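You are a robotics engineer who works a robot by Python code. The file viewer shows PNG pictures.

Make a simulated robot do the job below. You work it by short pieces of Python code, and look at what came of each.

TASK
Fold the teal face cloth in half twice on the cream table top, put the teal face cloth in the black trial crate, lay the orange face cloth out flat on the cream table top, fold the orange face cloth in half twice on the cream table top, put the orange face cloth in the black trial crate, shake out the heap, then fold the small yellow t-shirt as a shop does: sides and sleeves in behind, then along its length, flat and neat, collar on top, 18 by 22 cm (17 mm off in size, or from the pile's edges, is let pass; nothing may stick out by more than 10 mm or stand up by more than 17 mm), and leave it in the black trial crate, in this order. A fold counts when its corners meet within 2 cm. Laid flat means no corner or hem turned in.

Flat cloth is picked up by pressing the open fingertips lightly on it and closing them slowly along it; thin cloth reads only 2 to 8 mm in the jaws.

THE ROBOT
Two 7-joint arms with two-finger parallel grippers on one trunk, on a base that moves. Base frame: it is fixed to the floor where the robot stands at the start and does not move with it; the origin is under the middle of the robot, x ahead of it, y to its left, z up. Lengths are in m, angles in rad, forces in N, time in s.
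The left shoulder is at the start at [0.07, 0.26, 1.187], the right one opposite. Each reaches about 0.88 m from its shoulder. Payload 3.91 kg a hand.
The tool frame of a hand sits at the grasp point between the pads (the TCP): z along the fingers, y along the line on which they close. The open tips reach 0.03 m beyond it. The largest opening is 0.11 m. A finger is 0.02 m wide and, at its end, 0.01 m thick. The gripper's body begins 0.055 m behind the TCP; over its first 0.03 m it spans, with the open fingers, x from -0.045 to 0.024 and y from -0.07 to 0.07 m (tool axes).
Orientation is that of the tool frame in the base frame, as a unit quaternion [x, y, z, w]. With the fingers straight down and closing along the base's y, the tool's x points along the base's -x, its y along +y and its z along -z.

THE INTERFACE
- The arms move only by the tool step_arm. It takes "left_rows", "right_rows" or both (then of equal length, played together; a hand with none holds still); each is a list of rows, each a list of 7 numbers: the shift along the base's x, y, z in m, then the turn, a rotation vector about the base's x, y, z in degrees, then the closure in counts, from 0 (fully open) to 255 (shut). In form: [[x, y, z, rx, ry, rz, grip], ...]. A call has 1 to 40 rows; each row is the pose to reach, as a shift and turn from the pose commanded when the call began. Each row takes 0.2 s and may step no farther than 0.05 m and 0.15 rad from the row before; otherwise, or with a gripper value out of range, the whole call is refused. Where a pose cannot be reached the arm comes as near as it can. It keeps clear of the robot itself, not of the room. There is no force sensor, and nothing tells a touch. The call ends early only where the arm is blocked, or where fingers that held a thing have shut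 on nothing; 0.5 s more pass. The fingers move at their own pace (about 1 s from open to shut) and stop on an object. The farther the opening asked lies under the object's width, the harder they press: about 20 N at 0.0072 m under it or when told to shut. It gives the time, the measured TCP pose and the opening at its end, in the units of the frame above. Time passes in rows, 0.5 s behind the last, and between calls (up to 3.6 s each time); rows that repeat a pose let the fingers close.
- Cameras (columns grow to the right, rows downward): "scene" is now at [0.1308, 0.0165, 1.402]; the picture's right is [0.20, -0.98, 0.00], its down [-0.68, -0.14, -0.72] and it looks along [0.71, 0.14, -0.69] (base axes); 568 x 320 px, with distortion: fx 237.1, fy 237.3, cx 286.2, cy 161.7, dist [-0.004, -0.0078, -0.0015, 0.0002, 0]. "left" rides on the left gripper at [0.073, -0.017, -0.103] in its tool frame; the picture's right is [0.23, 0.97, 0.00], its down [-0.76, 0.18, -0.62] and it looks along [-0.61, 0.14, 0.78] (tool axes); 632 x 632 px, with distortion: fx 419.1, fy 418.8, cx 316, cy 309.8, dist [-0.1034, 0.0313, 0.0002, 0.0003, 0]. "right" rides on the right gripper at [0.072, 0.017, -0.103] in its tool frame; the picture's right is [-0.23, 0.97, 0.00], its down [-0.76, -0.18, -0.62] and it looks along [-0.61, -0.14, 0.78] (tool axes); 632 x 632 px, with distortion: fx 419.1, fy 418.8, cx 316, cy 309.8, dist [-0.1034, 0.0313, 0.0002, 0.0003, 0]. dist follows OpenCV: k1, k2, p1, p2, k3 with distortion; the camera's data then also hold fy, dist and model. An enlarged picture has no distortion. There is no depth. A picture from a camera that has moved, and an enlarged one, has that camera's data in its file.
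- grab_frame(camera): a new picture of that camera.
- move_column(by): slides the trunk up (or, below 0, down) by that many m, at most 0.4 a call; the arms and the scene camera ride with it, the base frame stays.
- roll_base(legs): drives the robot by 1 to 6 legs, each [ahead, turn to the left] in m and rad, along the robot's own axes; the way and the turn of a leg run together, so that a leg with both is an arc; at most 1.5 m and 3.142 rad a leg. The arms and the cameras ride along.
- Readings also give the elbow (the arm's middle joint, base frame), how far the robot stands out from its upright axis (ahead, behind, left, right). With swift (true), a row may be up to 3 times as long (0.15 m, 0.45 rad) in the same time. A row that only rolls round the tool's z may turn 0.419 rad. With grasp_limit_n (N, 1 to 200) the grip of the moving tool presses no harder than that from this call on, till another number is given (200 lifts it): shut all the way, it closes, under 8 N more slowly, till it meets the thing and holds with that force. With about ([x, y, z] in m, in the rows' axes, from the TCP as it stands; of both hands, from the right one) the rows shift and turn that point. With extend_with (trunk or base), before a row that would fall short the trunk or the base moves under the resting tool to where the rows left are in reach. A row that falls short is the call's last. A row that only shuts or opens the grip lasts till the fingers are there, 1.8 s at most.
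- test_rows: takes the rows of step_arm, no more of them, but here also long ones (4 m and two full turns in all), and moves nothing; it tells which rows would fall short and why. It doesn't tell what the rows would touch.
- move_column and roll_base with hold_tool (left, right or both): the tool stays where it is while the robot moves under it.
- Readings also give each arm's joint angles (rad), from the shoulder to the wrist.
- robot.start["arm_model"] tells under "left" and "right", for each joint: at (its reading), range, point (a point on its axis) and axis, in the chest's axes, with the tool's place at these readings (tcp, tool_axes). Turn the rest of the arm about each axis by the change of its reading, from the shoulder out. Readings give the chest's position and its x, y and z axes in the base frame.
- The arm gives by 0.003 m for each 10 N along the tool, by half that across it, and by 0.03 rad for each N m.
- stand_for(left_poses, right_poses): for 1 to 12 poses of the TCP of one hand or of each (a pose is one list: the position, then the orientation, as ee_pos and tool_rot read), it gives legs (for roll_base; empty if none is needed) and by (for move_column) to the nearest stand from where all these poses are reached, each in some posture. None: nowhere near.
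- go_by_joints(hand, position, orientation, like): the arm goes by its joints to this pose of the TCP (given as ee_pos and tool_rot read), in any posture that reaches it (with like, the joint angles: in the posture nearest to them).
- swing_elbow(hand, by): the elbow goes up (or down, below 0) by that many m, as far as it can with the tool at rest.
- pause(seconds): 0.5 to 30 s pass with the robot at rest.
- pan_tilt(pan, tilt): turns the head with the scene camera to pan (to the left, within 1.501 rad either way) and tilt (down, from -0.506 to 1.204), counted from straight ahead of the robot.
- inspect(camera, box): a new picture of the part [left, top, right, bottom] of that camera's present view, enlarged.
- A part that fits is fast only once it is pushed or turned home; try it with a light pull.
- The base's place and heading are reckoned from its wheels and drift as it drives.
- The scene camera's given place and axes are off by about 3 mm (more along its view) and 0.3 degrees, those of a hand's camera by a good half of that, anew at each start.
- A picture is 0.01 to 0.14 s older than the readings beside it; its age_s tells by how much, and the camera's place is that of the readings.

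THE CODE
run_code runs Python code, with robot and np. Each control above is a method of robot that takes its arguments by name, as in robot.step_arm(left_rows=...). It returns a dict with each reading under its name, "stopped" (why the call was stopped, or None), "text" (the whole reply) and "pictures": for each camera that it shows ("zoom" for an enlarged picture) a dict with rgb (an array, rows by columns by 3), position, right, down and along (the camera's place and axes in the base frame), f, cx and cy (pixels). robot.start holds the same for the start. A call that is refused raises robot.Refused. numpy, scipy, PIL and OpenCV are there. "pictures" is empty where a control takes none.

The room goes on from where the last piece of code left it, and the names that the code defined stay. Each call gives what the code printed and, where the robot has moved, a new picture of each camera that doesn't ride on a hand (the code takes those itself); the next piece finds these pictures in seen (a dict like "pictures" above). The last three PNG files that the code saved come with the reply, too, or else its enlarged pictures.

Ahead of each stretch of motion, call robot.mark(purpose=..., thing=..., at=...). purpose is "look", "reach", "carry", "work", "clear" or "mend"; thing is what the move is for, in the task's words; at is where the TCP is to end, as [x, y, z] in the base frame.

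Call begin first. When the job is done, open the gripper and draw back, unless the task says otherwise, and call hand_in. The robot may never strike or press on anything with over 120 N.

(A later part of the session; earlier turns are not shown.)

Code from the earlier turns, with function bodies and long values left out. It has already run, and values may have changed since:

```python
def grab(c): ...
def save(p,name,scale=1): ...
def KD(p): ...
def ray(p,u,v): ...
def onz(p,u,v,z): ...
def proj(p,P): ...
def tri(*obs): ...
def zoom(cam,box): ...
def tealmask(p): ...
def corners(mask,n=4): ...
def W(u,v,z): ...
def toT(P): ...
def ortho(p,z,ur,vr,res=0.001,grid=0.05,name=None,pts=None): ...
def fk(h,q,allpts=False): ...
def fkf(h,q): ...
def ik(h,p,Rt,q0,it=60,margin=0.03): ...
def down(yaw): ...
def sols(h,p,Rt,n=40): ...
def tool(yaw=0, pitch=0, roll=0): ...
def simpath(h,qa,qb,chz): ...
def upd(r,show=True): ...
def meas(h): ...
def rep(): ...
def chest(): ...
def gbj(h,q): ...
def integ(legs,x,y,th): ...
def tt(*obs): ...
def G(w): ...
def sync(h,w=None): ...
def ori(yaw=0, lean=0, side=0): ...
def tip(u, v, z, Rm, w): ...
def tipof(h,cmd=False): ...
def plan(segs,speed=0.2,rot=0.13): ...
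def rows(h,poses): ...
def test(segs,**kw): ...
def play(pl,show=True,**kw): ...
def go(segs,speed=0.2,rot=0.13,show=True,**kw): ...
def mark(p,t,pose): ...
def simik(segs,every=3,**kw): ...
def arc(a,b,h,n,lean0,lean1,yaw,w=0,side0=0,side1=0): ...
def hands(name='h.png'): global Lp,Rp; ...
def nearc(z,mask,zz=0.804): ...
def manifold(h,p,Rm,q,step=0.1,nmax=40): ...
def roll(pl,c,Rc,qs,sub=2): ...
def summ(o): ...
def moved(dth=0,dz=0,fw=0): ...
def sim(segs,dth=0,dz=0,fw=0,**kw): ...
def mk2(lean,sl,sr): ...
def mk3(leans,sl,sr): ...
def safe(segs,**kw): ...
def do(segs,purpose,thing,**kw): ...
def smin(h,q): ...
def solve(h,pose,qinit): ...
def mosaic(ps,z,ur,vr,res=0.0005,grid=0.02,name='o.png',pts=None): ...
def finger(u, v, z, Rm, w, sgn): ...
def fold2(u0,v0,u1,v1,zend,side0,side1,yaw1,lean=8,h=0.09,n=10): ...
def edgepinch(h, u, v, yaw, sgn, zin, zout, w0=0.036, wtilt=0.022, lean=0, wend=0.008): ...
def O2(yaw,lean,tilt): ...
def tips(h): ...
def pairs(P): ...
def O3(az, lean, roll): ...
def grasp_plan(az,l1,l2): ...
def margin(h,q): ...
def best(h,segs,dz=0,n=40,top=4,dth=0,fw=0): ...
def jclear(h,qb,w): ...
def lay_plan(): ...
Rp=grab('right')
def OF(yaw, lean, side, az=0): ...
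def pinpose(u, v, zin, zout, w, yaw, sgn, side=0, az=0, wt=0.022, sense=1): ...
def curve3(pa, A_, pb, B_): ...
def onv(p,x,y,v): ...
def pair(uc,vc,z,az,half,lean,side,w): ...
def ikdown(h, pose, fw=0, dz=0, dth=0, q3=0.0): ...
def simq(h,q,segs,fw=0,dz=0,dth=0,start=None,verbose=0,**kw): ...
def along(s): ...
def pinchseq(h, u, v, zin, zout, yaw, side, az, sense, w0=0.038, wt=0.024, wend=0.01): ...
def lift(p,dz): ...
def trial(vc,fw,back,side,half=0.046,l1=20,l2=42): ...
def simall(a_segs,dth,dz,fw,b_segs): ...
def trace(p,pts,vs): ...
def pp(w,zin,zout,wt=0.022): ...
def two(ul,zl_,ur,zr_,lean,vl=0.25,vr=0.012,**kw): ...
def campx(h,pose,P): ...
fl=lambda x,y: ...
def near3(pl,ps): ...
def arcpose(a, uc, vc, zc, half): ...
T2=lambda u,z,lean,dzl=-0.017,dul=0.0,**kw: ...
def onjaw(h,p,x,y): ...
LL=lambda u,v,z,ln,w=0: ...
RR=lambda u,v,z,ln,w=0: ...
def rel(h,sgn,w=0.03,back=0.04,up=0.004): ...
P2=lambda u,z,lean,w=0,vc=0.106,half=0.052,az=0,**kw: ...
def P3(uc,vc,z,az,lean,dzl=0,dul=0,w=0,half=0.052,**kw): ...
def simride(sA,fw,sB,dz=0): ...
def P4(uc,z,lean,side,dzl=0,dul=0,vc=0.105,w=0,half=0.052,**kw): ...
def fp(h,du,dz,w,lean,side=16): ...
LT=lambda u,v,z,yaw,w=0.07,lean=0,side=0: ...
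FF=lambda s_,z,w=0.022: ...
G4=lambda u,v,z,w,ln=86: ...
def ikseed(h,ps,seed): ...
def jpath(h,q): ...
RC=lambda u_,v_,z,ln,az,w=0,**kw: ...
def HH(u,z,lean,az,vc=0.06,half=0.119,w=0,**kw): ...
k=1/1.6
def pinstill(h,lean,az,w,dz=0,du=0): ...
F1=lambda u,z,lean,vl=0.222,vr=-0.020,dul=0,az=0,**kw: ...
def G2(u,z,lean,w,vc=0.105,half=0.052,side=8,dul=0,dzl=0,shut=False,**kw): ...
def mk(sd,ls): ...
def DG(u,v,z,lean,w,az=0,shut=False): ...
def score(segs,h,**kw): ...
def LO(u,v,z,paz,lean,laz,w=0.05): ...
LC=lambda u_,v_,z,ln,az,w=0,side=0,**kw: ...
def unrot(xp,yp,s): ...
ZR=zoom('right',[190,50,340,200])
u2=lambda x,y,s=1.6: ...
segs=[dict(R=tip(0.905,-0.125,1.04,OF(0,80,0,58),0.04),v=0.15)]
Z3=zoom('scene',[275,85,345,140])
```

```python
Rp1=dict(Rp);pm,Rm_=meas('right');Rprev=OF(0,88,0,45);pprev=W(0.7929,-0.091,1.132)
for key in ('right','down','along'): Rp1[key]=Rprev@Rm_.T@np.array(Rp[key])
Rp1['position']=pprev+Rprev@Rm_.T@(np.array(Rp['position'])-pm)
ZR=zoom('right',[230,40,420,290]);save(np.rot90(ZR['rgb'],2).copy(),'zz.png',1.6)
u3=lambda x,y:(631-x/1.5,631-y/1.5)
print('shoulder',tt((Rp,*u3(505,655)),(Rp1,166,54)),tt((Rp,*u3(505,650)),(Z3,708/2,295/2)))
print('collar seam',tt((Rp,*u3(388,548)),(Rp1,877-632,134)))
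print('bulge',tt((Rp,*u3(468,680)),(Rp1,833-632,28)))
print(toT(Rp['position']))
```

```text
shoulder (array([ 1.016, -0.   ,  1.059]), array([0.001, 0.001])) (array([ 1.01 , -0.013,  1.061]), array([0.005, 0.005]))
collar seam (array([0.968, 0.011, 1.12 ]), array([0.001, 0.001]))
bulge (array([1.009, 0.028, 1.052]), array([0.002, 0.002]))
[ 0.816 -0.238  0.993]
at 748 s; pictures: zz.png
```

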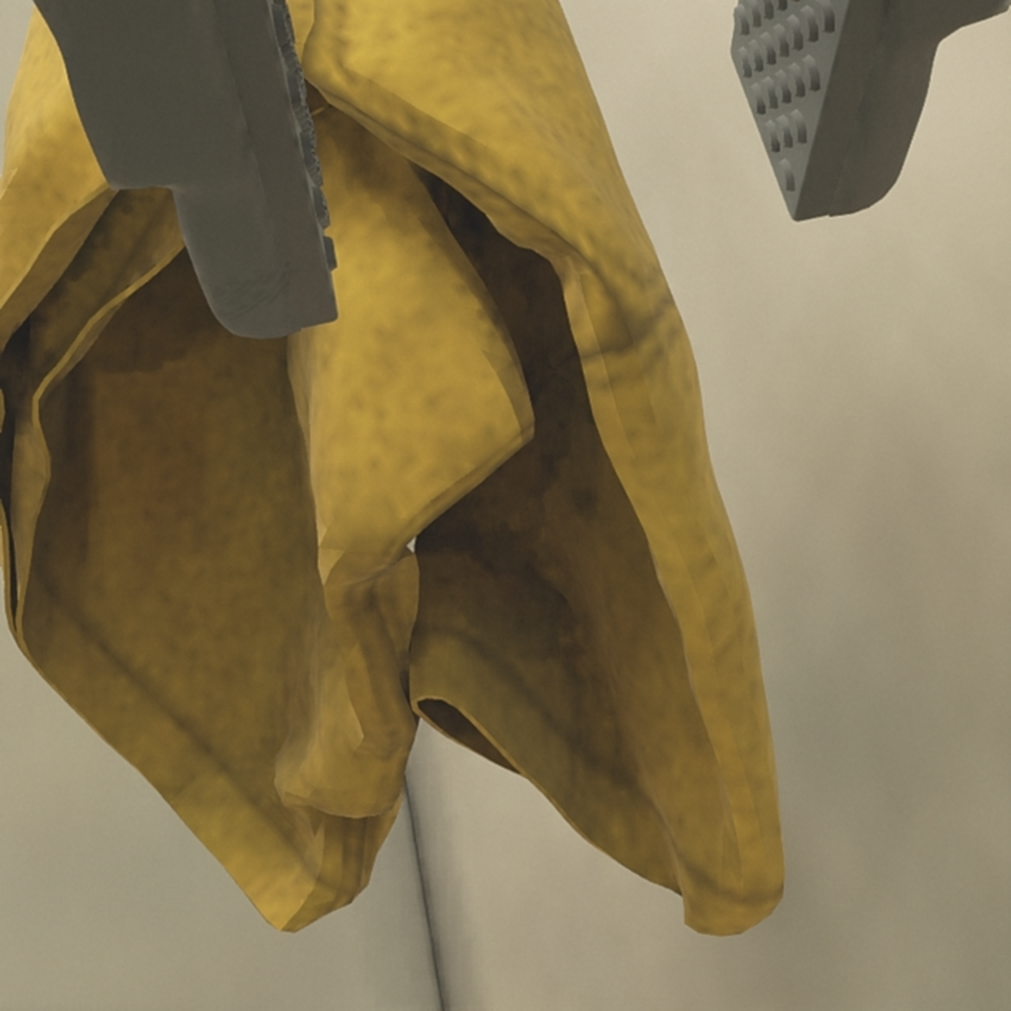

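```python
az=58;d=np.array([np.cos(np.radians(az)),np.sin(np.radians(az)),0]);sh=np.array([1.015,-0.005,1.064])
r=test([dict(R=tip(*(sh+0.022*d),OF(0,84,0,az),0.04))])
Rp2=Rp
do([dict(R=tip(*(sh-0.028*d),OF(0,84,0,az),0.04),v=0.15)],'reach','heap')
hands();ZR=zoom('right',[200,60,440,300]);save(np.rot90(ZR['rgb'],2).copy(),'zz.png',1.5)
Z3=zoom('scene',[295,90,355,135]); save(Z3,'z3.png',1.6)
```

```text
5 rows: every row is in reach
   r q2min 0.63 elb v -0.426..-0.357 q5 -0.19..-0.15 q6 0.42..0.44 q7 0.82..0.83 emax 0.0000 end [ 0.706  0.63  -1.056  1.311 -0.192  0.42   0.821]
5 rows: every row is in reach
l tcpT [0.9528, 0.0851, 1.3861] w 0.0037 elbT [0.691 0.424 1.166] q [0.756, 0.208, -0.634, 1.97, -0.281, -0.62, -0.782]
r tcpT [0.9831, -0.0539, 1.0686] w 0.0406 elbT [ 0.627 -0.358  1.185] q [0.7, 0.632, -1.04, 1.323, -0.209, 0.41, 0.813]
t 750.1 base [0.3117, 0.1756, 0.187] chest [0.3138, 0.1734, 1.4209] out [0.68, 0.28, 0.39, 0.54]
r tip [0.9989, -0.0286, 1.0654] err [-1.3  0.2  1.4]
at 751 s; pictures: scene, h.png, zz.png, z3.png
```

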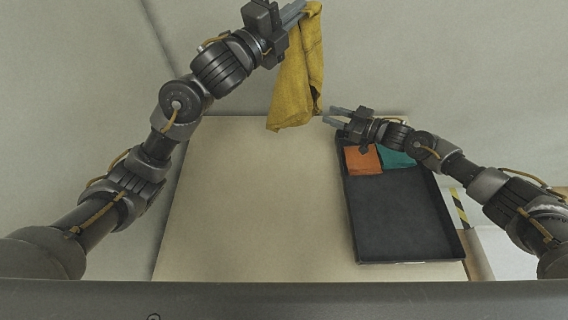

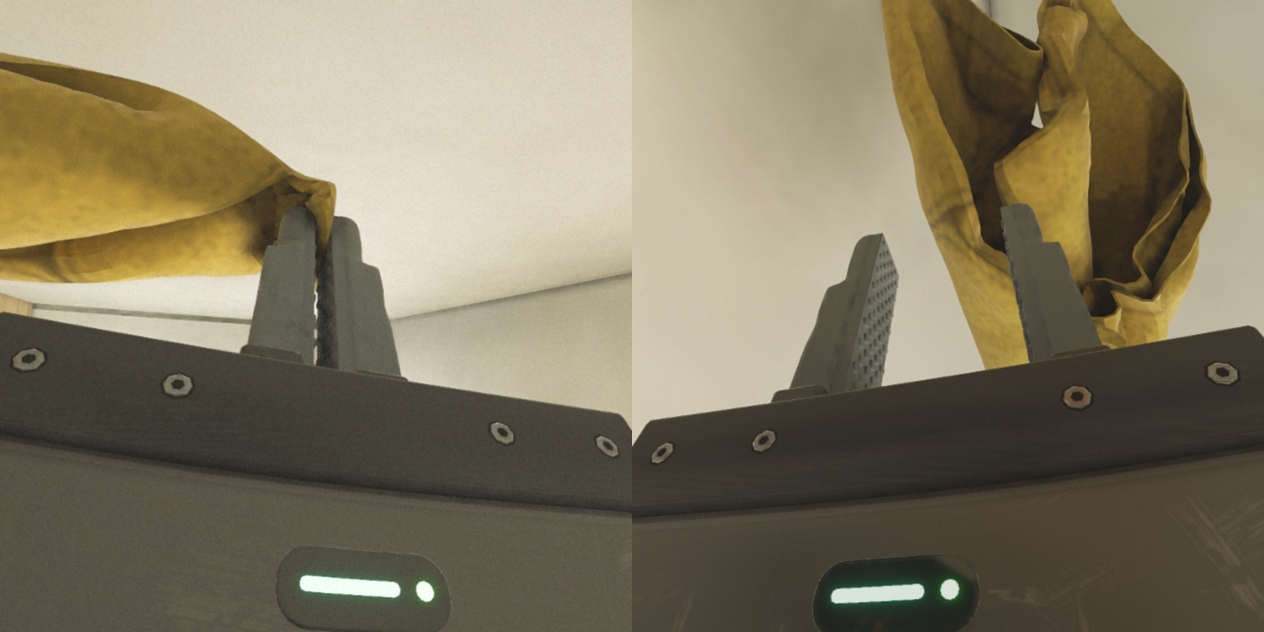

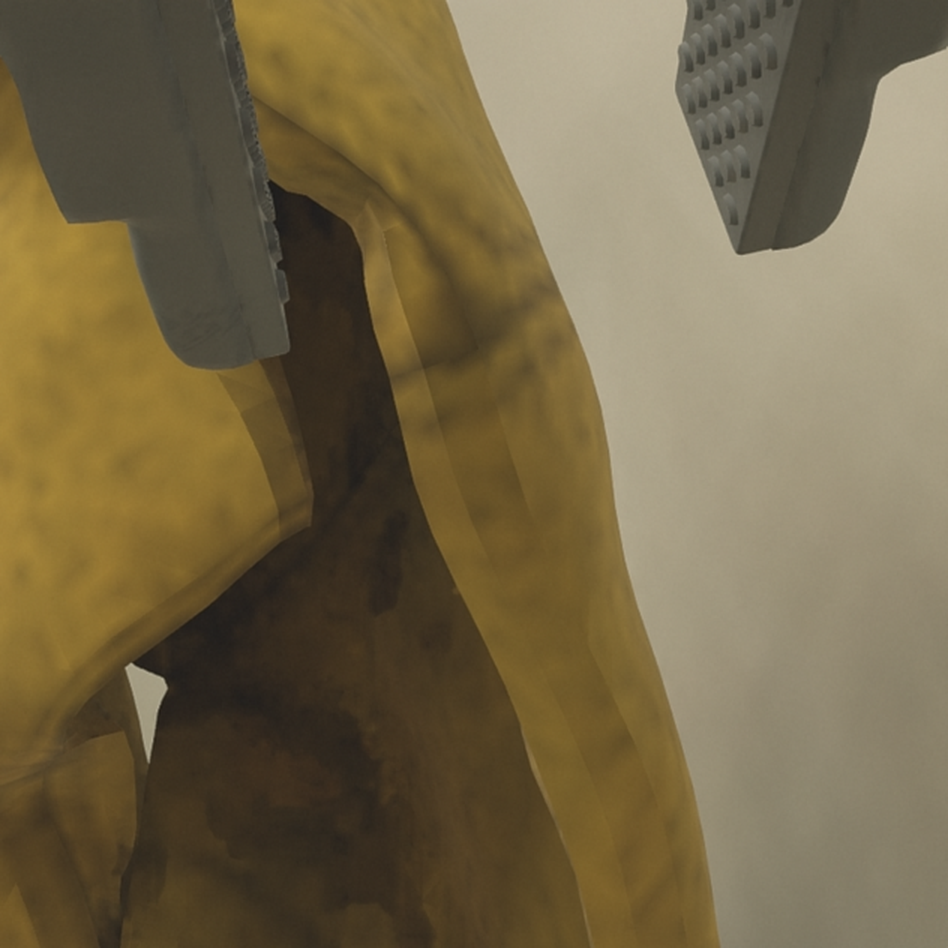

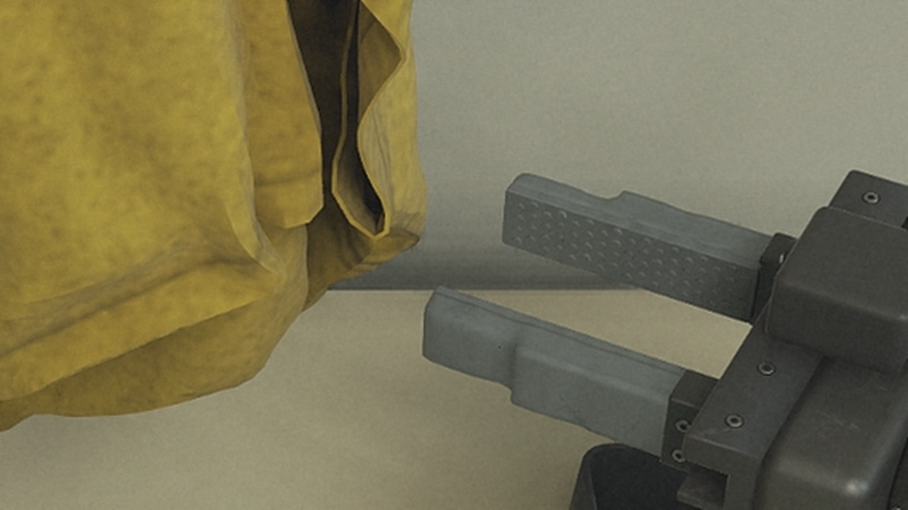

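```python
u4=lambda x,y:(631-x/1.5,631-y/1.5)
for nm,a,b in [('seam left',u4(392,380),u3(486,657)),('seam right',u4(556,295),u3(521,632)),('bulge',u4(310,525),u3(468,682)),('kink',u4(365,210),u3(482,615))]:
    P_,e=tt((ZR,*a),(Rp2,*b));dd=P_-tipof('right');print(nm,P_,e,'along',(dd@d).round(4),'left',(dd@np.array([-d[1],d[0],0])).round(4),'up',dd[2].round(4))
print(tt((ZR,*u4(450,365)),(Z3,417*k,238*k)))
```

```text
seam left [ 1.    -0.007  1.057] [0.002 0.002] along 0.019 left 0.0111 up -0.0087
seam right [ 1.024 -0.007  1.067] [0.001 0.001] along 0.0312 left -0.0096 up 0.0015
bulge [1.004 0.019 1.051] [0. 0.] along 0.0432 left 0.0214 up -0.0143
kink [ 1.    -0.009  1.075] [0.001 0.001] along 0.0168 left 0.0095 up 0.01
(array([ 1.008, -0.012,  1.061]), array([0.004, 0.004]))
at 751 s; pictures: none, as the robot has not moved
```

```python
t0=tipof('right',True);n_=np.array([-d[1],d[0],0]);g=t0+0.042*d-0.001*n_+[0,0,-0.001]
do([dict(R=tip(*g,OF(0,84,0,az),0.036),v=0.08),dict(R=tip(*g,OF(0,84,0,az),0),n=4)],'reach','heap')
ZR=zoom('right',[200,80,440,320]);save(np.rot90(ZR['rgb'],2).copy(),'zz.png',1.5)
Z3=zoom('scene',[290,90,350,135]); save(Z3,'z3.png',1.6)
```

```text
r q2min 0.53 elb v -0.346..-0.324 q5 -0.21..-0.21 q6 0.41..0.41 q7 0.80..0.81 emax 0.0000 end [ 0.75   0.528 -1.061  1.214 -0.214  0.405  0.799]
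7 rows: every row is in reach
l tcpT [0.9534, 0.0859, 1.3858] w 0.0037 elbT [0.691 0.424 1.166] q [0.756, 0.208, -0.634, 1.97, -0.279, -0.62, -0.782]
r tcpT [1.007, -0.0186, 1.0669] w 0.0028 elbT [ 0.652 -0.326  1.185] q [0.759, 0.536, -1.084, 1.22, -0.197, 0.408, 0.815]
t 762.6 base [0.3118, 0.1756, 0.187] chest [0.3143, 0.1743, 1.421] out [0.69, 0.28, 0.39, 0.51]
r tip [1.0227, 0.0068, 1.0637] err [-0.5  0.4  0.7]
at 763 s; pictures: scene, zz.png, z3.png
```

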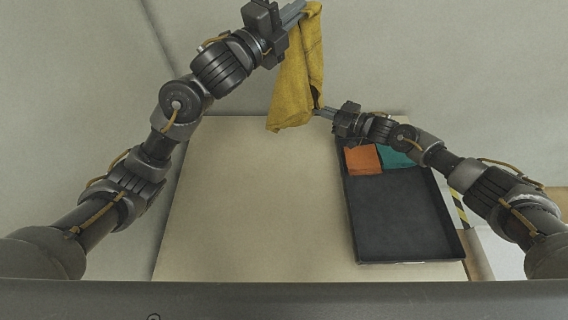

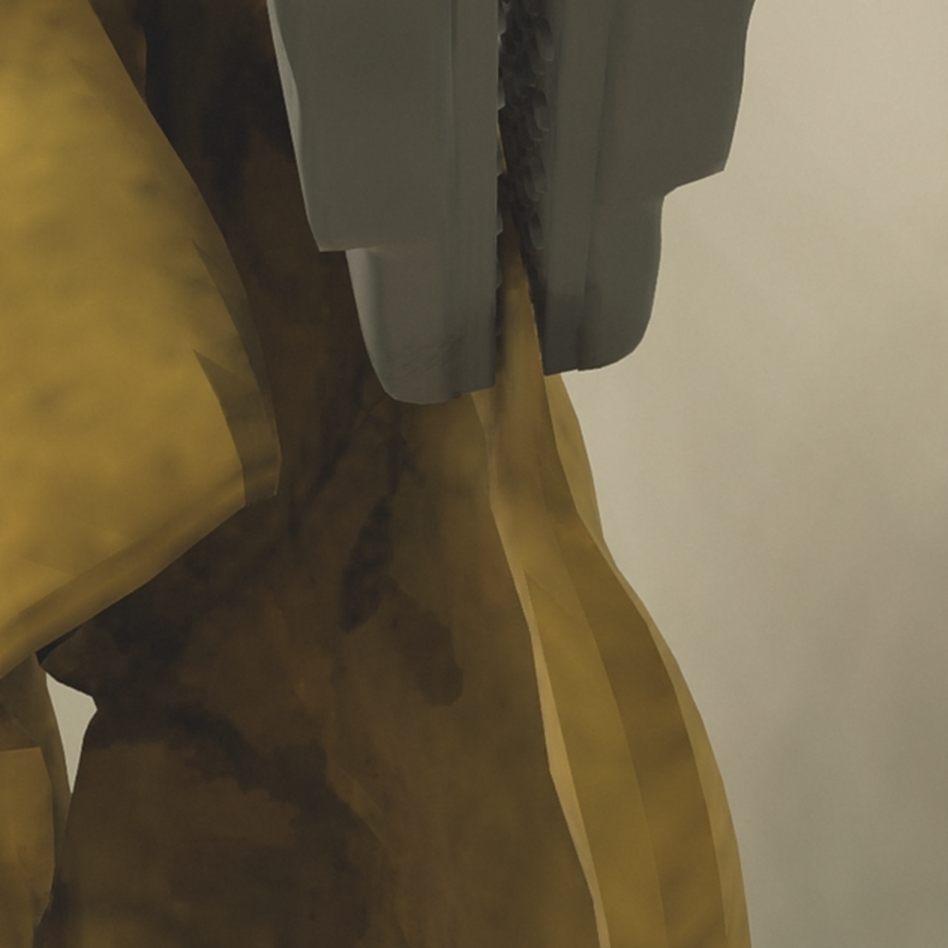

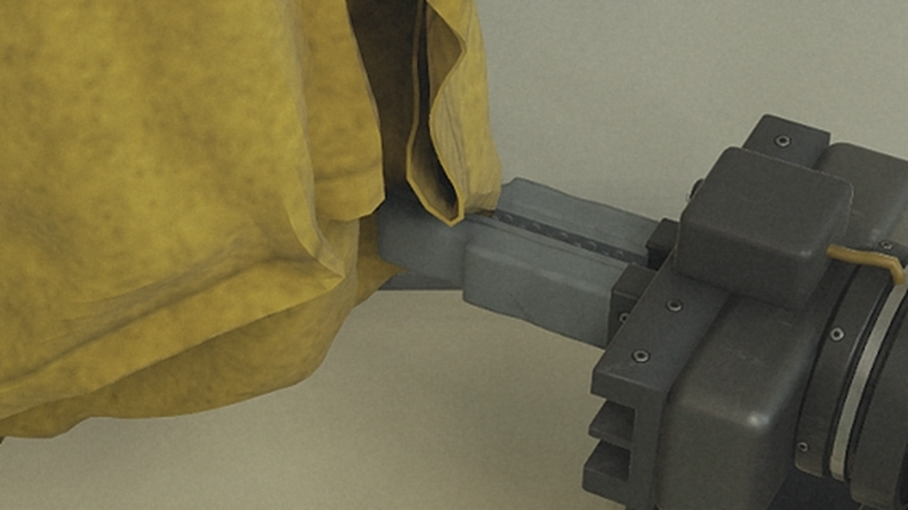

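```python
segs=[dict(LC(0.98,0.17,1.33,90,-28),R=tip(0.99,-0.01,1.14,OF(40,82,0,32),0),v=0.14),dict(LC(0.98,0.275,1.21,78,-12),R=tip(0.98,-0.025,1.25,OF(90,76,0,5),0),v=0.14)]
do(segs,'work','heap')
hands()
Z3=zoom('scene',[190,20,370,160]); save(Z3,'z3.png',2.0)
```

```text
l q2min 0.23 elb v 0.432..0.492 q5 -0.27..0.15 q6 -0.98..-0.66 q7 -1.16..-0.79 emax 0.0001 end [ 0.356  0.382 -0.52   2.125  0.151 -0.983 -1.165]
   r q2min 0.36 elb v -0.369..-0.261 q5 -0.15..1.44 q6 -1.24..0.27 q7 -1.75..0.76 emax 0.0003 end [ 0.863  0.357 -1.303  2.087  1.436 -1.239 -1.753]
14 rows: every row is in reach
LEFT ELBOW NEAR WALL
NOT MOVED
at 763 s; pictures: scene, h.png, z3.png
```

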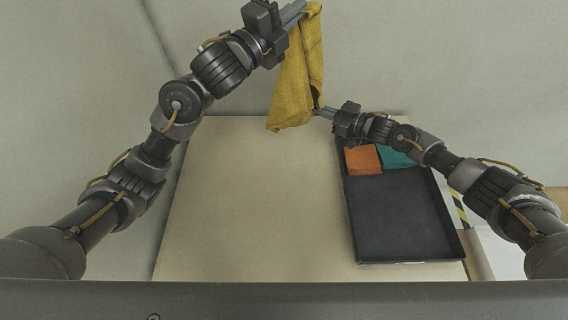

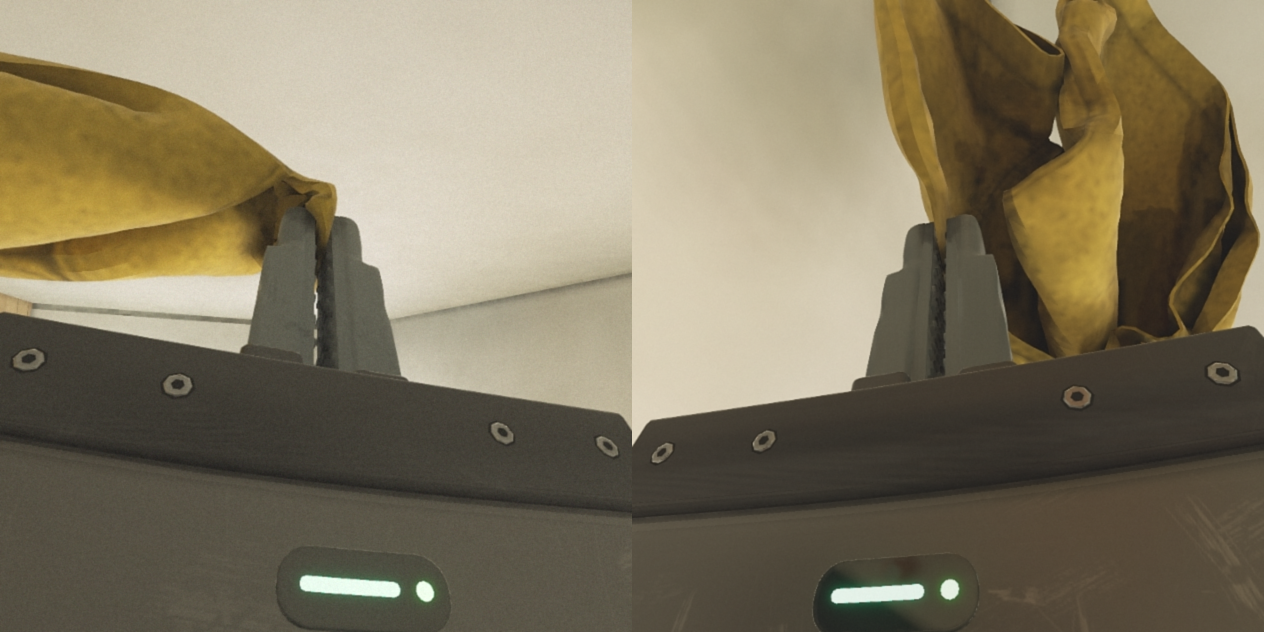

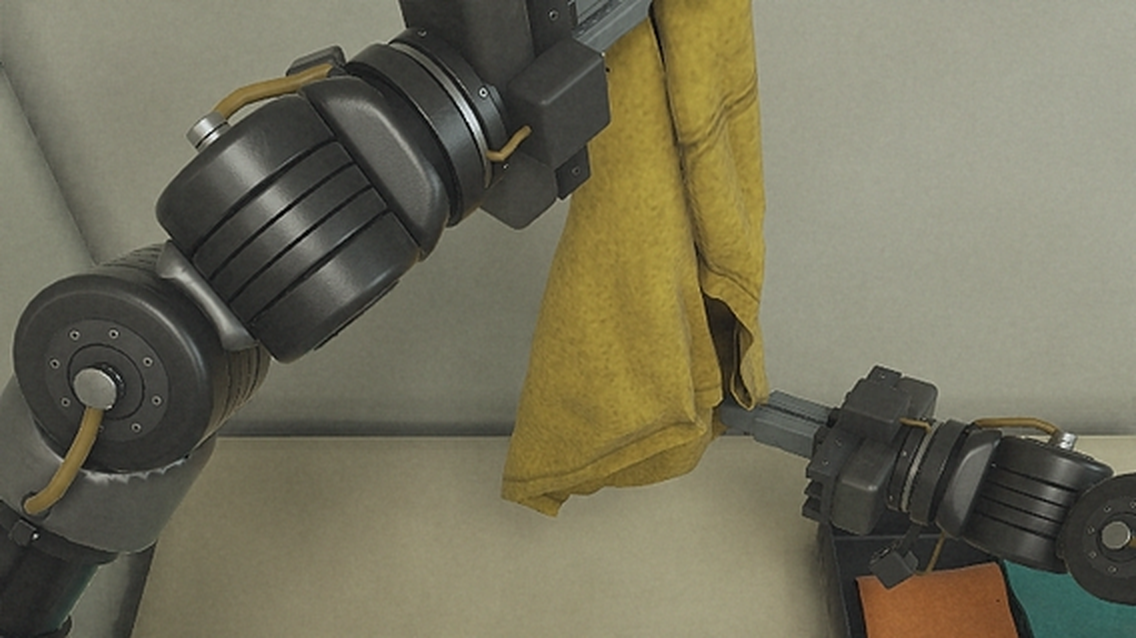

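```python
for vl,azl,azr in [(0.22,-10,22),(0.21,-20,22),(0.23,0,15)]:
    segs=[dict(LC(1.0,0.13,1.33,92,-28),R=tip(1.0,-0.04,1.14,OF(40,84,0,38),0),v=0.14),dict(LC(1.0,vl,1.21,82,azl),R=tip(1.0,vl-0.30,1.25,OF(90,82,0,azr),0),v=0.14)]
    sim(segs)
```

```text
l q2min 0.19 elb v 0.418..0.429 q5 -0.25..0.50 q6 -0.88..-0.66 q7 -1.52..-0.81 emax 0.0001 end [ 0.387  0.189 -0.645  1.999  0.501 -0.868 -1.517]
   r q2min 0.58 elb v -0.420..-0.342 q5 -0.15..0.13 q6 -0.73..0.29 q7 -0.47..0.74 emax 0.0001 end [ 0.896  0.846 -1.171  2.056  0.128 -0.73  -0.469]
   l q2min 0.21 elb v 0.426..0.472 q5 -0.25..0.08 q6 -0.83..-0.66 q7 -1.11..-0.81 emax 0.0001 end [ 0.428  0.335 -0.604  1.998  0.08  -0.813 -1.112]
   r q2min 0.58 elb v -0.427..-0.342 q5 -0.15..0.12 q6 -0.71..0.29 q7 -0.45..0.74 emax 0.0000 end [ 0.894  0.871 -1.166  2.055  0.118 -0.707 -0.453]
   l q2min 0.03 elb v 0.357..0.429 q5 -0.25..0.88 q6 -0.89..-0.66 q7 -1.89..-0.81 emax 0.0002 end [ 0.381  0.029 -0.671  1.96   0.881 -0.802 -1.886]
   r q2min 0.58 elb v -0.402..-0.342 q5 -0.15..0.32 q6 -0.92..0.29 q7 -0.66..0.74 emax 0.0002 end [ 0.857  0.747 -1.178  2.079  0.325 -0.92  -0.66 ]
at 763 s; pictures: none, as the robot has not moved
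```

```python
vl,azl,azr=0.22,-10,18
segs=[dict(LC(1.0,0.13,1.33,92,-28),R=tip(1.0,-0.04,1.14,OF(40,84,0,38),0),v=0.14),dict(LC(1.0,vl,1.21,82,azl),R=tip(1.0,vl-0.30,1.25,OF(90,82,0,azr),0),v=0.14)]
do(segs,'work','heap')
hands()
Z3=zoom('scene',[210,20,390,160]); save(Z3,'z3.png',2.0)
```

```text
l q2min 0.19 elb v 0.418..0.429 q5 -0.25..0.50 q6 -0.88..-0.66 q7 -1.52..-0.81 emax 0.0001 end [ 0.387  0.189 -0.645  1.999  0.501 -0.868 -1.517]
   r q2min 0.58 elb v -0.411..-0.342 q5 -0.15..0.21 q6 -0.83..0.29 q7 -0.55..0.74 emax 0.0001 end [ 0.874  0.808 -1.17   2.073  0.213 -0.831 -0.547]
13 rows: every row is in reach
l tcpT [0.9705, 0.2256, 1.2147] w 0.0037 elbT [0.581 0.42  1.084] q [0.387, 0.192, -0.646, 2.002, 0.499, -0.869, -1.513]
r tcpT [0.971, -0.0889, 1.255] w 0.0028 elbT [ 0.632 -0.41   1.252] q [0.883, 0.812, -1.183, 2.079, 0.218, -0.84, -0.545]
t 766.4 base [0.3118, 0.1756, 0.187] chest [0.3144, 0.1742, 1.4213] out [0.66, 0.28, 0.38, 0.59]
l tip [0.9997, 0.2203, 1.2105] err [-0.3  0.3  0.5]
r tip [0.9993, -0.0798, 1.2507] err [-0.7  0.2  0.7]
at 768 s; pictures: scene, h.png, z3.png
```

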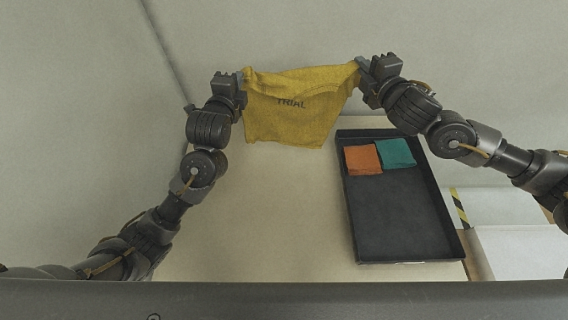

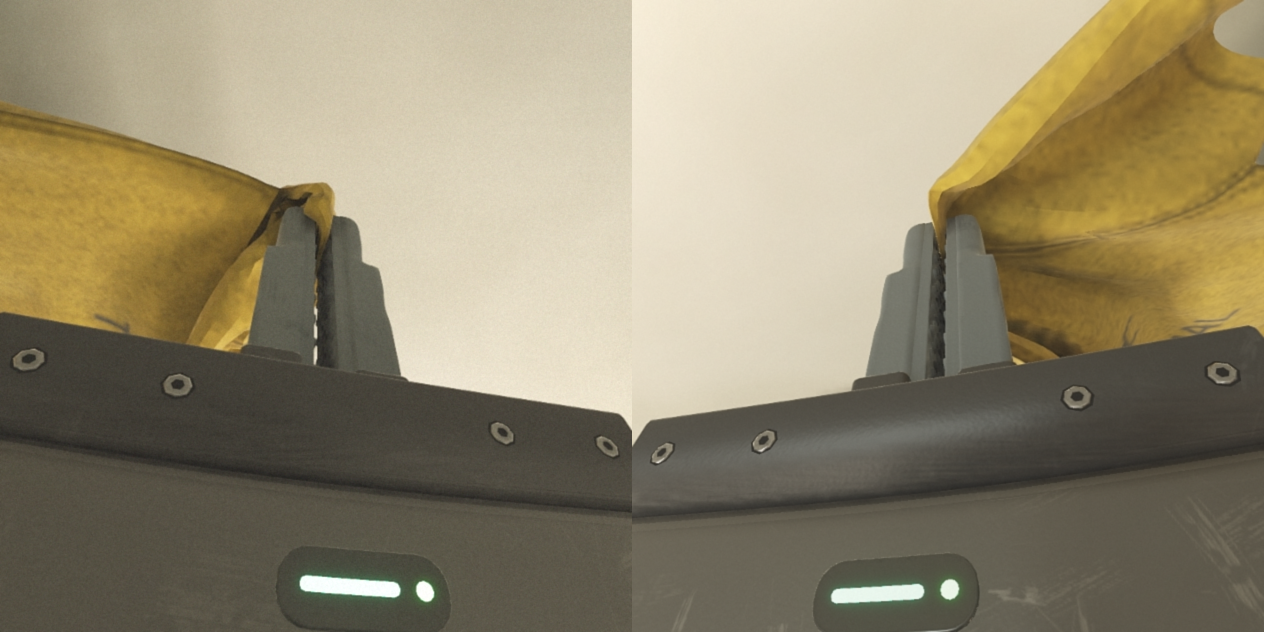

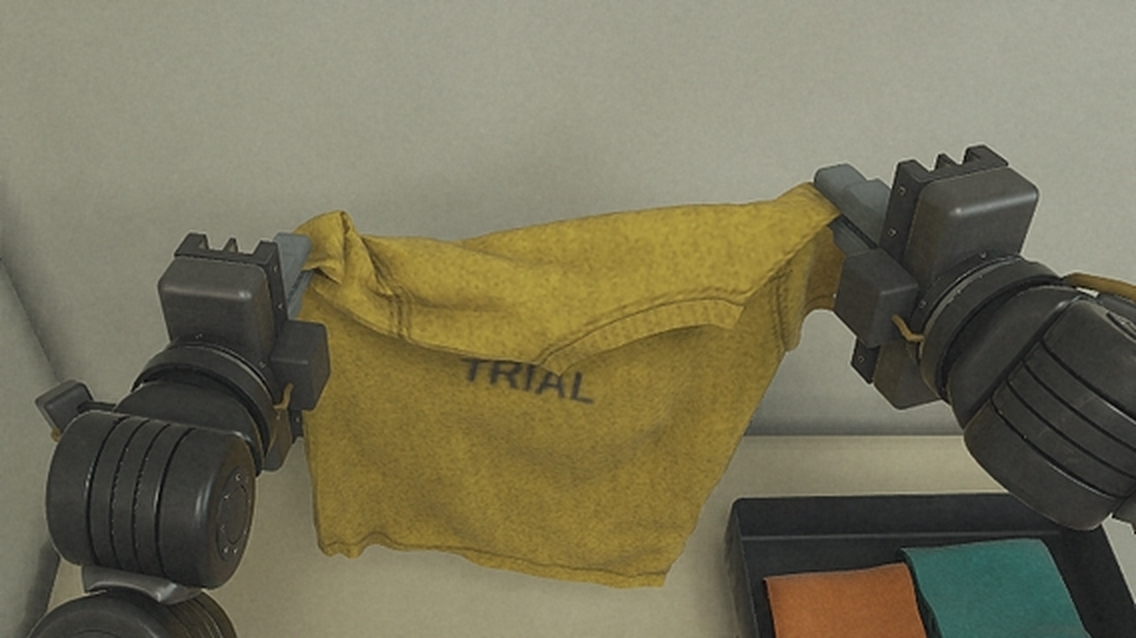

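```python
s1=dict(LC(0.98,0.13,1.045,68,-25),R=tip(0.98,-0.02,1.31,OF(90,88,0,18),0),v=0.14)
s2=dict(L=tip(0.978,0.13,1.045,OF(-90,68,0,-25),0.035),n=3)
s3=dict(L=tip(0.925,0.17,1.055,OF(-70,72,0,-30),0.04),v=0.15)
s4=dict(L=tip(0.885,0.20,1.04,OF(0,80,0,-42),0.04),v=0.15)
print(safe([s1,s2,s3,s4]))
```

```text
l q2min 0.19 elb v 0.417..0.484 q5 -0.44..0.44 q6 -0.85..-0.22 q7 -1.46..0.38 emax 0.0003 end [ 0.015  0.338 -0.312  1.86  -0.442 -0.221  0.383]
   r q2min 0.63 elb v -0.405..-0.358 q5 0.25..0.48 q6 -0.99..-0.86 q7 -0.87..-0.58 emax 0.0001 end [ 0.878  0.634 -1.164  2.166  0.476 -0.987 -0.869]
23 rows: every row is in reach
LEFT ELBOW NEAR WALL
False
at 769 s; pictures: scene
```

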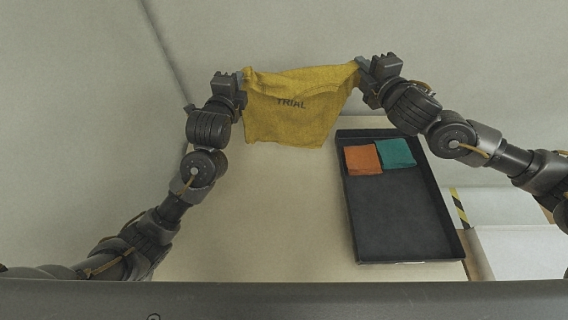

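```python
s1=dict(LC(0.98,0.10,1.045,68,-25),R=tip(0.98,-0.045,1.31,OF(90,88,0,18),0),v=0.14)
s2=dict(L=tip(0.978,0.10,1.045,OF(-90,68,0,-25),0.035),n=3)
s3=dict(L=tip(0.925,0.13,1.06,OF(-70,72,0,-28),0.04),v=0.15)
s4=dict(L=tip(0.88,0.15,1.045,OF(0,80,0,-38),0.04),v=0.15)
if safe([s1,s2,s3,s4]):
    do([s1],'work','heap');do([s2,s3,s4],'reach','heap')
hands()
Z3=zoom('scene',[250,20,400,160]); save(Z3,'z3.png',2.0)
```

```text
l q2min 0.12 elb v 0.390..0.428 q5 -0.32..0.46 q6 -0.85..-0.35 q7 -1.47..0.24 emax 0.0003 end [-0.019  0.186 -0.362  1.89  -0.324 -0.35   0.236]
   r q2min 0.72 elb v -0.408..-0.384 q5 0.24..0.40 q6 -0.95..-0.85 q7 -0.76..-0.57 emax 0.0003 end [ 0.885  0.718 -1.154  2.18   0.395 -0.949 -0.759]
23 rows: every row is in reach
   l q2min 0.12 elb v 0.390..0.417 q5 0.16..0.46 q6 -0.85..-0.72 q7 -1.47..-1.27 emax 0.0000 end [ 0.35   0.121 -0.753  1.657  0.161 -0.717 -1.272]
   r q2min 0.72 elb v -0.408..-0.384 q5 0.24..0.40 q6 -0.95..-0.85 q7 -0.76..-0.57 emax 0.0003 end [ 0.885  0.718 -1.154  2.18   0.395 -0.949 -0.759]
7 rows: every row is in reach
l tcpT [0.9543, 0.1116, 1.0575] w 0.0037 elbT [0.566 0.389 1.074] q [0.349, 0.119, -0.756, 1.662, 0.173, -0.724, -1.279]
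r tcpT [0.9508, -0.0537, 1.3123] w 0.0028 elbT [ 0.65  -0.382  1.237] q [0.88, 0.714, -1.14, 2.183, 0.386, -0.958, -0.764]
t 770.9 base [0.3118, 0.1756, 0.187] chest [0.3142, 0.1743, 1.4213] out [0.64, 0.28, 0.35, 0.56]
l tip [0.9796, 0.1, 1.0463] err [-0.4 -0.   1.3]
r tip [0.9793, -0.0445, 1.3111] err [-0.7  0.5  1.1]
   l q2min 0.12 elb v 0.390..0.428 q5 -0.32..0.17 q6 -0.72..-0.35 q7 -1.27..0.24 emax 0.0003 end [-0.018  0.186 -0.362  1.89  -0.324 -0.35   0.235]
16 rows: every row is in reach
l tcpT [0.8567, 0.1685, 1.0512] w 0.0403 elbT [0.438 0.425 1.046] q [-0.019, 0.183, -0.36, 1.897, -0.326, -0.36, 0.243]
r tcpT [0.9509, -0.0536, 1.3121] w 0.0028 elbT [ 0.65  -0.382  1.237] q [0.88, 0.714, -1.14, 2.185, 0.386, -0.96, -0.763]
t 775.6 base [0.3118, 0.1756, 0.187] chest [0.3143, 0.1745, 1.4207] out [0.64, 0.28, 0.38, 0.56]
l tip [0.8799, 0.1503, 1.0459] err [-0.1  0.3  0.9]
at 777 s; pictures: scene, h.png, z3.png
```

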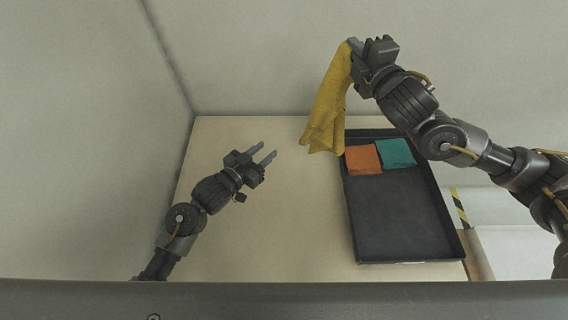

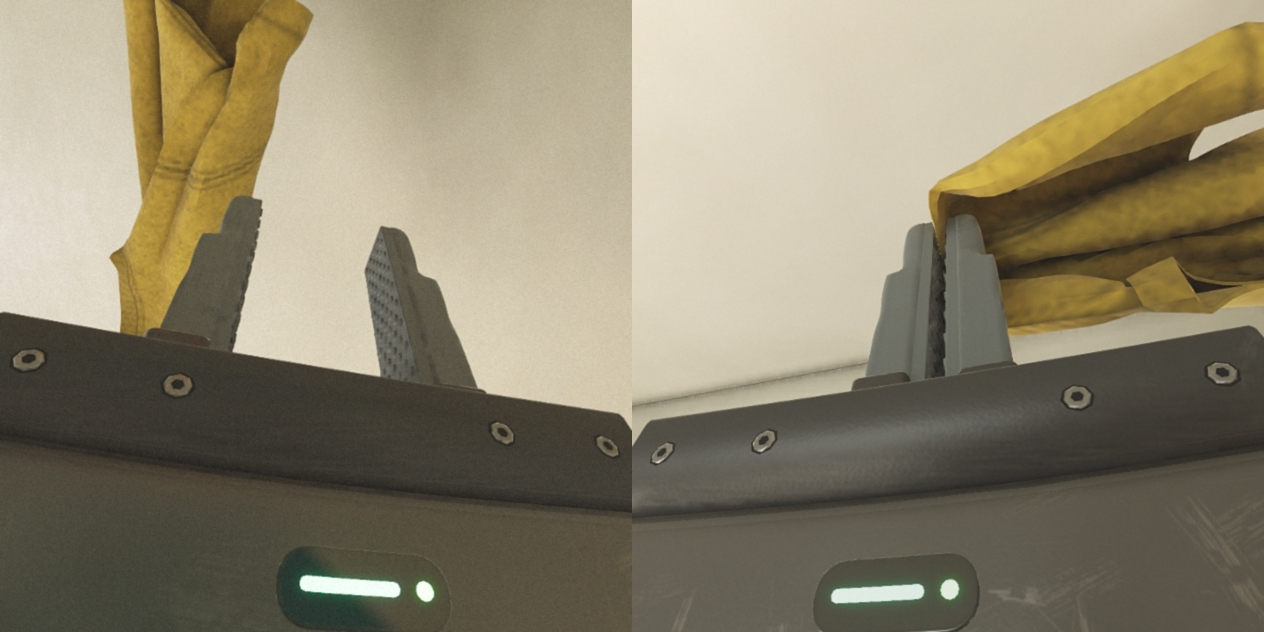

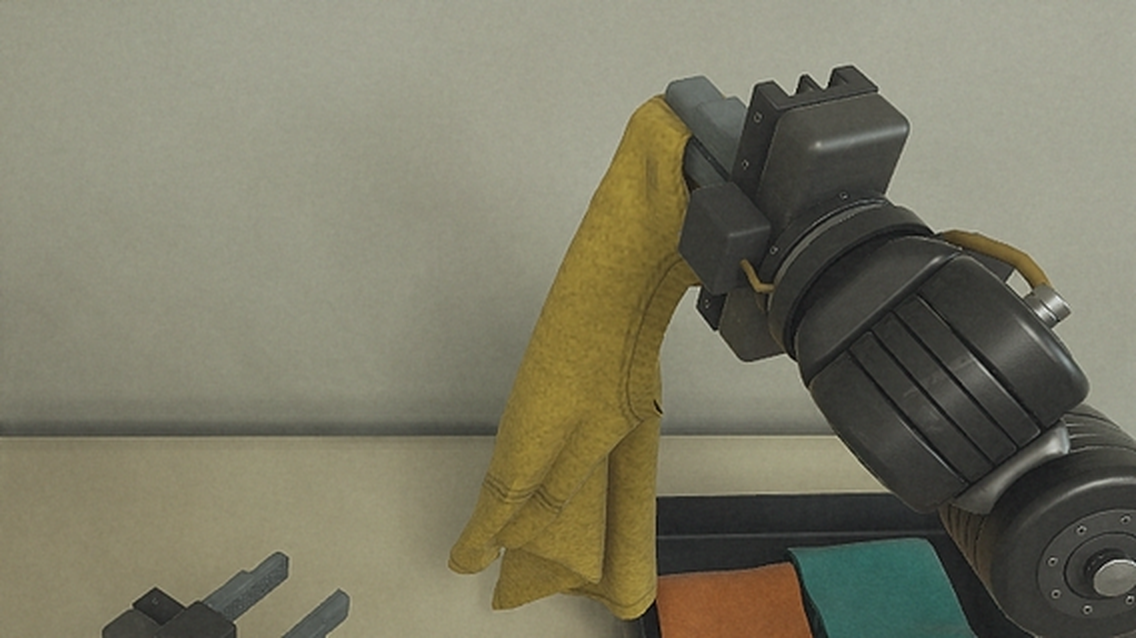

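```python
segs=[dict(L=tip(0.85,0.12,1.05,OF(0,82,0,-20),0.04),R=tip(1.0,0.0,1.32,OF(170,88,0,5),0),v=0.1)]
do(segs,'reach','heap')
hands()
Z3=zoom('scene',[250,20,400,160]); save(Z3,'z3.png',2.0)
```

```text
l q2min -0.13 elb v 0.306..0.416 q5 -0.29..0.10 q6 -0.39..-0.33 q7 -0.23..0.20 emax 0.0000 end [-0.231 -0.128 -0.437  1.934  0.099 -0.326 -0.232]
   r q2min 0.35 elb v -0.376..-0.258 q5 0.40..1.44 q6 -1.16..-0.99 q7 -2.97..-0.90 emax 0.0029 end [ 1.054  0.351 -1.474  2.024  1.436 -1.133 -2.972]
11 rows: every row is in reach
l tcpT [0.8225, 0.131, 1.055] w 0.0403 elbT [0.357 0.307 1.05 ] q [-0.229, -0.126, -0.438, 1.941, 0.099, -0.339, -0.232]
r tcpT [0.9703, -0.0042, 1.3217] w 0.0028 elbT [ 0.727 -0.25   1.234] q [1.028, 0.328, -1.431, 2.028, 1.473, -1.131, -3.021]
t 781.8 base [0.3118, 0.1756, 0.187] chest [0.3143, 0.1744, 1.4208] out [0.66, 0.28, 0.32, 0.41]
l tip [0.8504, 0.1208, 1.0507] err [0.4 0.8 0.7]
r tip [1.0001, -0.0016, 1.3205] err [ 0.1 -1.6  0.5]
at 783 s; pictures: scene, h.png, z3.png
```

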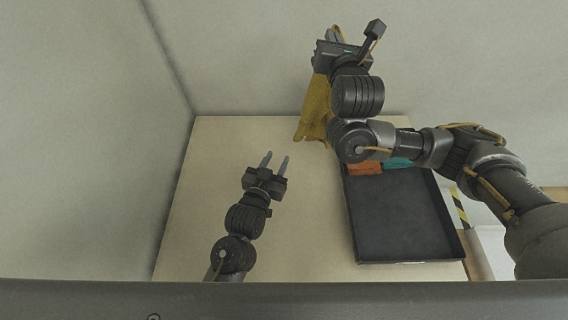

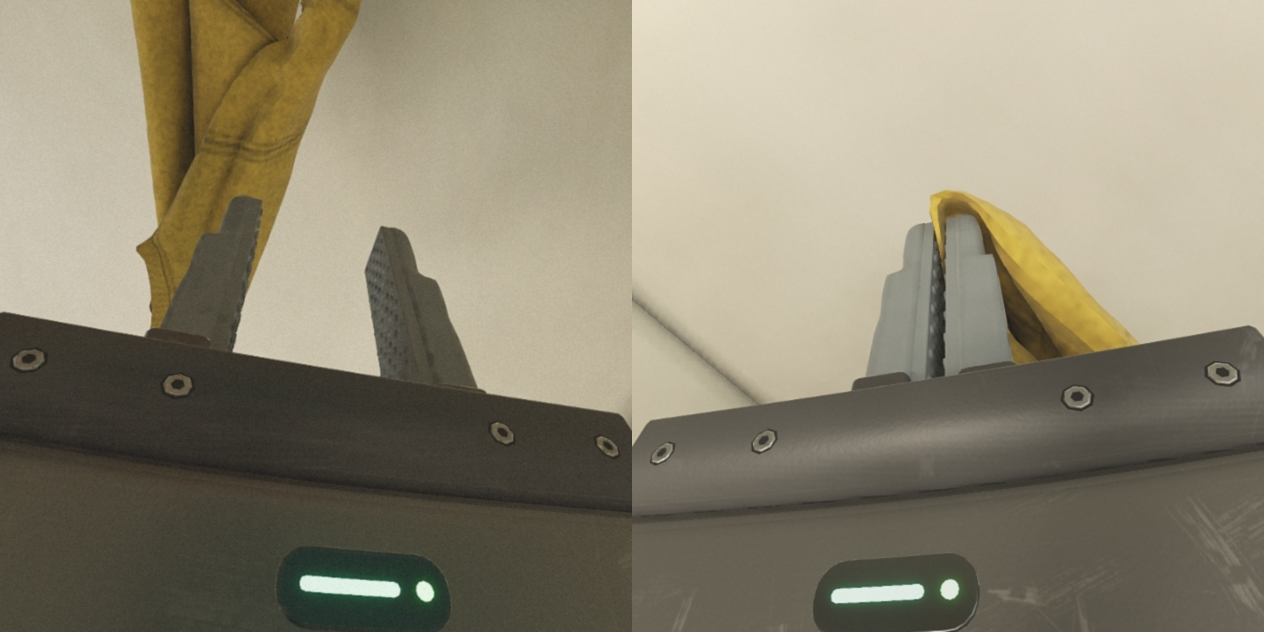

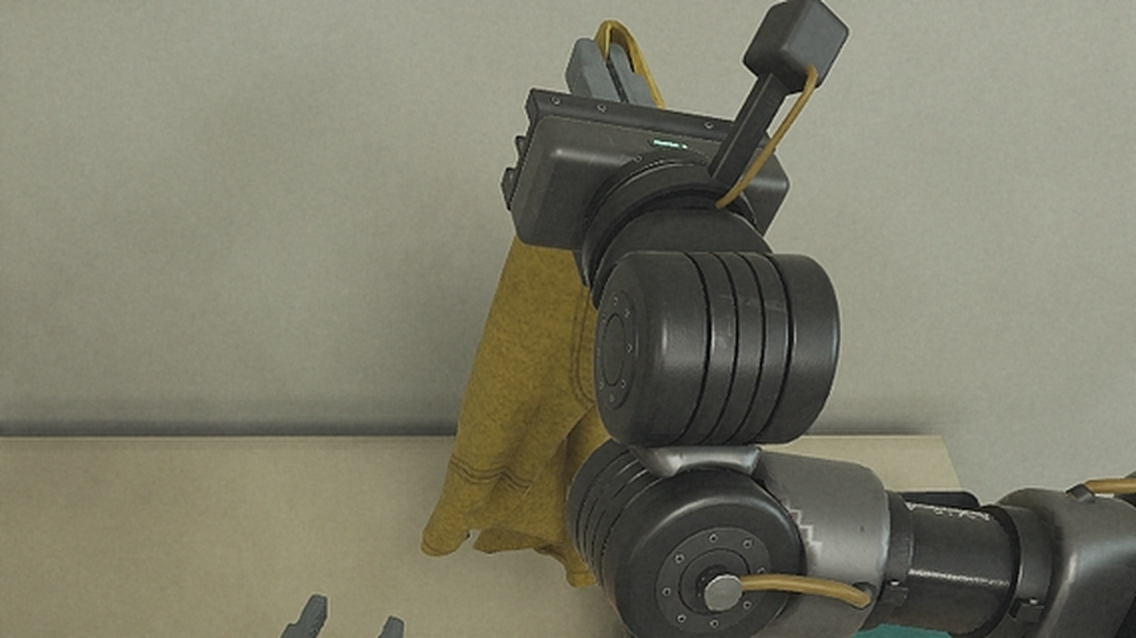

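```python
for (u_,v_,z_,ln,az_) in [(0.93,0.03,1.26,25,40),(0.95,0.03,1.26,32,40),(0.9,0.03,1.26,25,60)]:
    segs=[dict(R=tip(0.97,0.0,1.30,OF(100,65,0,25),0)),dict(R=tip(u_,v_,z_,OF(110-az_-10,ln,0,az_),0)),dict(R=tip(u_,v_,z_,OF(110-az_-115,ln,0,az_),0))]
    sim(segs);r=test(segs)
```

```text
r q2min -0.37 elb v -0.248..-0.017 q5 -0.13..1.44 q6 -1.98..-1.19 q7 -2.97..0.32 emax 0.0706 end [ 0.657 -0.371 -0.044  1.927 -0.068 -1.977  0.322]
32 rows: right hand would fall short: row 14, 15, 16, 17, 18, 19, 20, 21, 22, 23, 24, 25, 26, 27, 28, 29, 30, 31, 32 (row 14: joint 6 at its end (1 is at the shoulder); short by 0.006 m and 0.105 rad; another posture of the arm reaches the last pose; with extend_with the robot looks for a place from which the rows are in reach)
   r q2min -0.37 elb v -0.248..-0.018 q5 -0.00..1.44 q6 -1.98..-1.19 q7 -2.97..0.27 emax 0.0385 end [ 0.695 -0.366 -0.03   1.896  0.008 -1.977  0.268]
32 rows: right hand would fall short: row 15, 16, 17, 18, 19, 20, 21, 22, 23, 24, 25, 26, 27, 28, 29, 30, 31, 32 (row 15: joint 6 at its end (1 is at the shoulder); short by 0.005 m and 0.087 rad; another posture of the arm reaches the last pose; with extend_with the robot looks for a place from which the rows are in reach)
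   r q2min -0.37 elb v -0.248..-0.016 q5 -0.00..1.44 q6 -1.98..-1.19 q7 -2.97..0.28 emax 0.0876 end [ 0.594 -0.371 -0.09   1.998  0.084 -1.977  0.275]
33 rows: right hand would fall short: row 14, 15, 16, 17, 18, 19, 20, 21, 22, 23, 24, 25, 26, 27, 28, 29, 30, 31, 32, 33 (row 14: joint 6 at its end (1 is at the shoulder); short by 0.009 m and 0.14 rad; another posture of the arm reaches the last pose; with extend_with the robot looks for a place from which the rows are in reach)
at 783 s; pictures: scene
```

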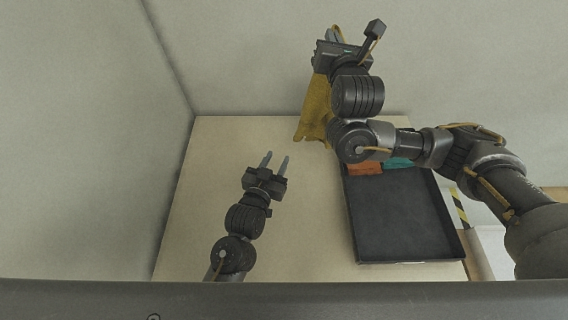

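```python
def iksols(h,pose,dz=0):
    c,Rc=chest();c=c+[0,0,dz];out=[]
    for q1 in (0,0.8,1.6):
      for q2 in (0.3,0.9,1.5):
        for q3 in (-0.5,-1.2,-2.0):
          for q7 in (-1.5,0,1.5):
            q,e,pts=ik(h,Rc.T@(pose[0]-c),Rc.T@pose[1],[q1,q2,q3,1.6,-0.5,-0.6,q7])
            if e<5e-4: out.append((toT(c+Rc@pts[3]),q))
    out.sort(key=lambda x:x[0][2]);return out
for (u_,v_,z_,ln,az_) in [(0.93,0.03,1.26,25,40),(0.93,0.03,1.26,30,70)]:
    s=iksols('right',tip(u_,v_,z_,OF(100-az_,ln,0,az_),0));print(len(s))
    for x in s[::max(1,len(s)//7)]: print(x)
```

```text
76
(array([ 0.767, -0.269,  1.478]), array([ 1.713,  0.378, -1.387,  1.737, -1.436, -0.099,  1.18 ]))
(array([ 0.767, -0.269,  1.478]), array([ 1.714,  0.378, -1.389,  1.735, -1.435, -0.097,  1.179]))
(array([ 0.766, -0.269,  1.483]), array([ 1.729,  0.381, -1.414,  1.739, -1.413, -0.087,  1.185]))
(array([ 0.764, -0.271,  1.493]), array([ 1.762,  0.385, -1.47 ,  1.746, -1.366, -0.066,  1.196]))
(array([ 0.762, -0.272,  1.502]), array([ 1.794,  0.387, -1.523,  1.753, -1.321, -0.046,  1.207]))
(array([ 0.757, -0.272,  1.521]), array([ 1.856,  0.388, -1.626,  1.766, -1.233, -0.009,  1.23 ]))
(array([ 0.752, -0.271,  1.537]), array([ 1.908,  0.384, -1.712,  1.776, -1.159,  0.019,  1.252]))
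(array([ 0.738, -0.26 ,  1.579]), array([ 2.049,  0.352, -1.946,  1.802, -0.947,  0.087,  1.317]))
78
(array([ 0.763, -0.294,  1.429]), array([ 1.562,  0.443, -1.178,  1.618, -1.436,  0.038,  0.999]))
(array([ 0.763, -0.294,  1.43 ]), array([ 1.562,  0.443, -1.179,  1.617, -1.436,  0.039,  0.998]))
(array([ 0.762, -0.296,  1.435]), array([ 1.58 ,  0.45 , -1.214,  1.624, -1.408,  0.054,  1.007]))
(array([ 0.76 , -0.298,  1.443]), array([ 1.608,  0.459, -1.266,  1.631, -1.366,  0.077,  1.018]))
(array([ 0.755, -0.305,  1.468]), array([ 1.694,  0.48 , -1.423,  1.655, -1.238,  0.139,  1.058]))
(array([ 0.751, -0.307,  1.487]), array([ 1.758,  0.487, -1.537,  1.671, -1.144,  0.18 ,  1.089]))
(array([ 0.745, -0.307,  1.511]), array([ 1.844,  0.487, -1.688,  1.69 , -1.016,  0.228,  1.134]))
(array([ 0.725, -0.284,  1.587]), array([ 2.103,  0.41 , -2.162,  1.736, -0.577,  0.341,  1.3  ]))
at 783 s; pictures: none, as the robot has not moved
```

```python
ZL=zoom('left',[120,0,380,260]);save(np.rot90(ZL['rgb'],2).copy(),'zz.png',1.6)
Z3=zoom('scene',[285,100,345,155]); save(Z3,'z3.png',2.0)
```

```text
at 783 s; pictures: zz.png, z3.png
```

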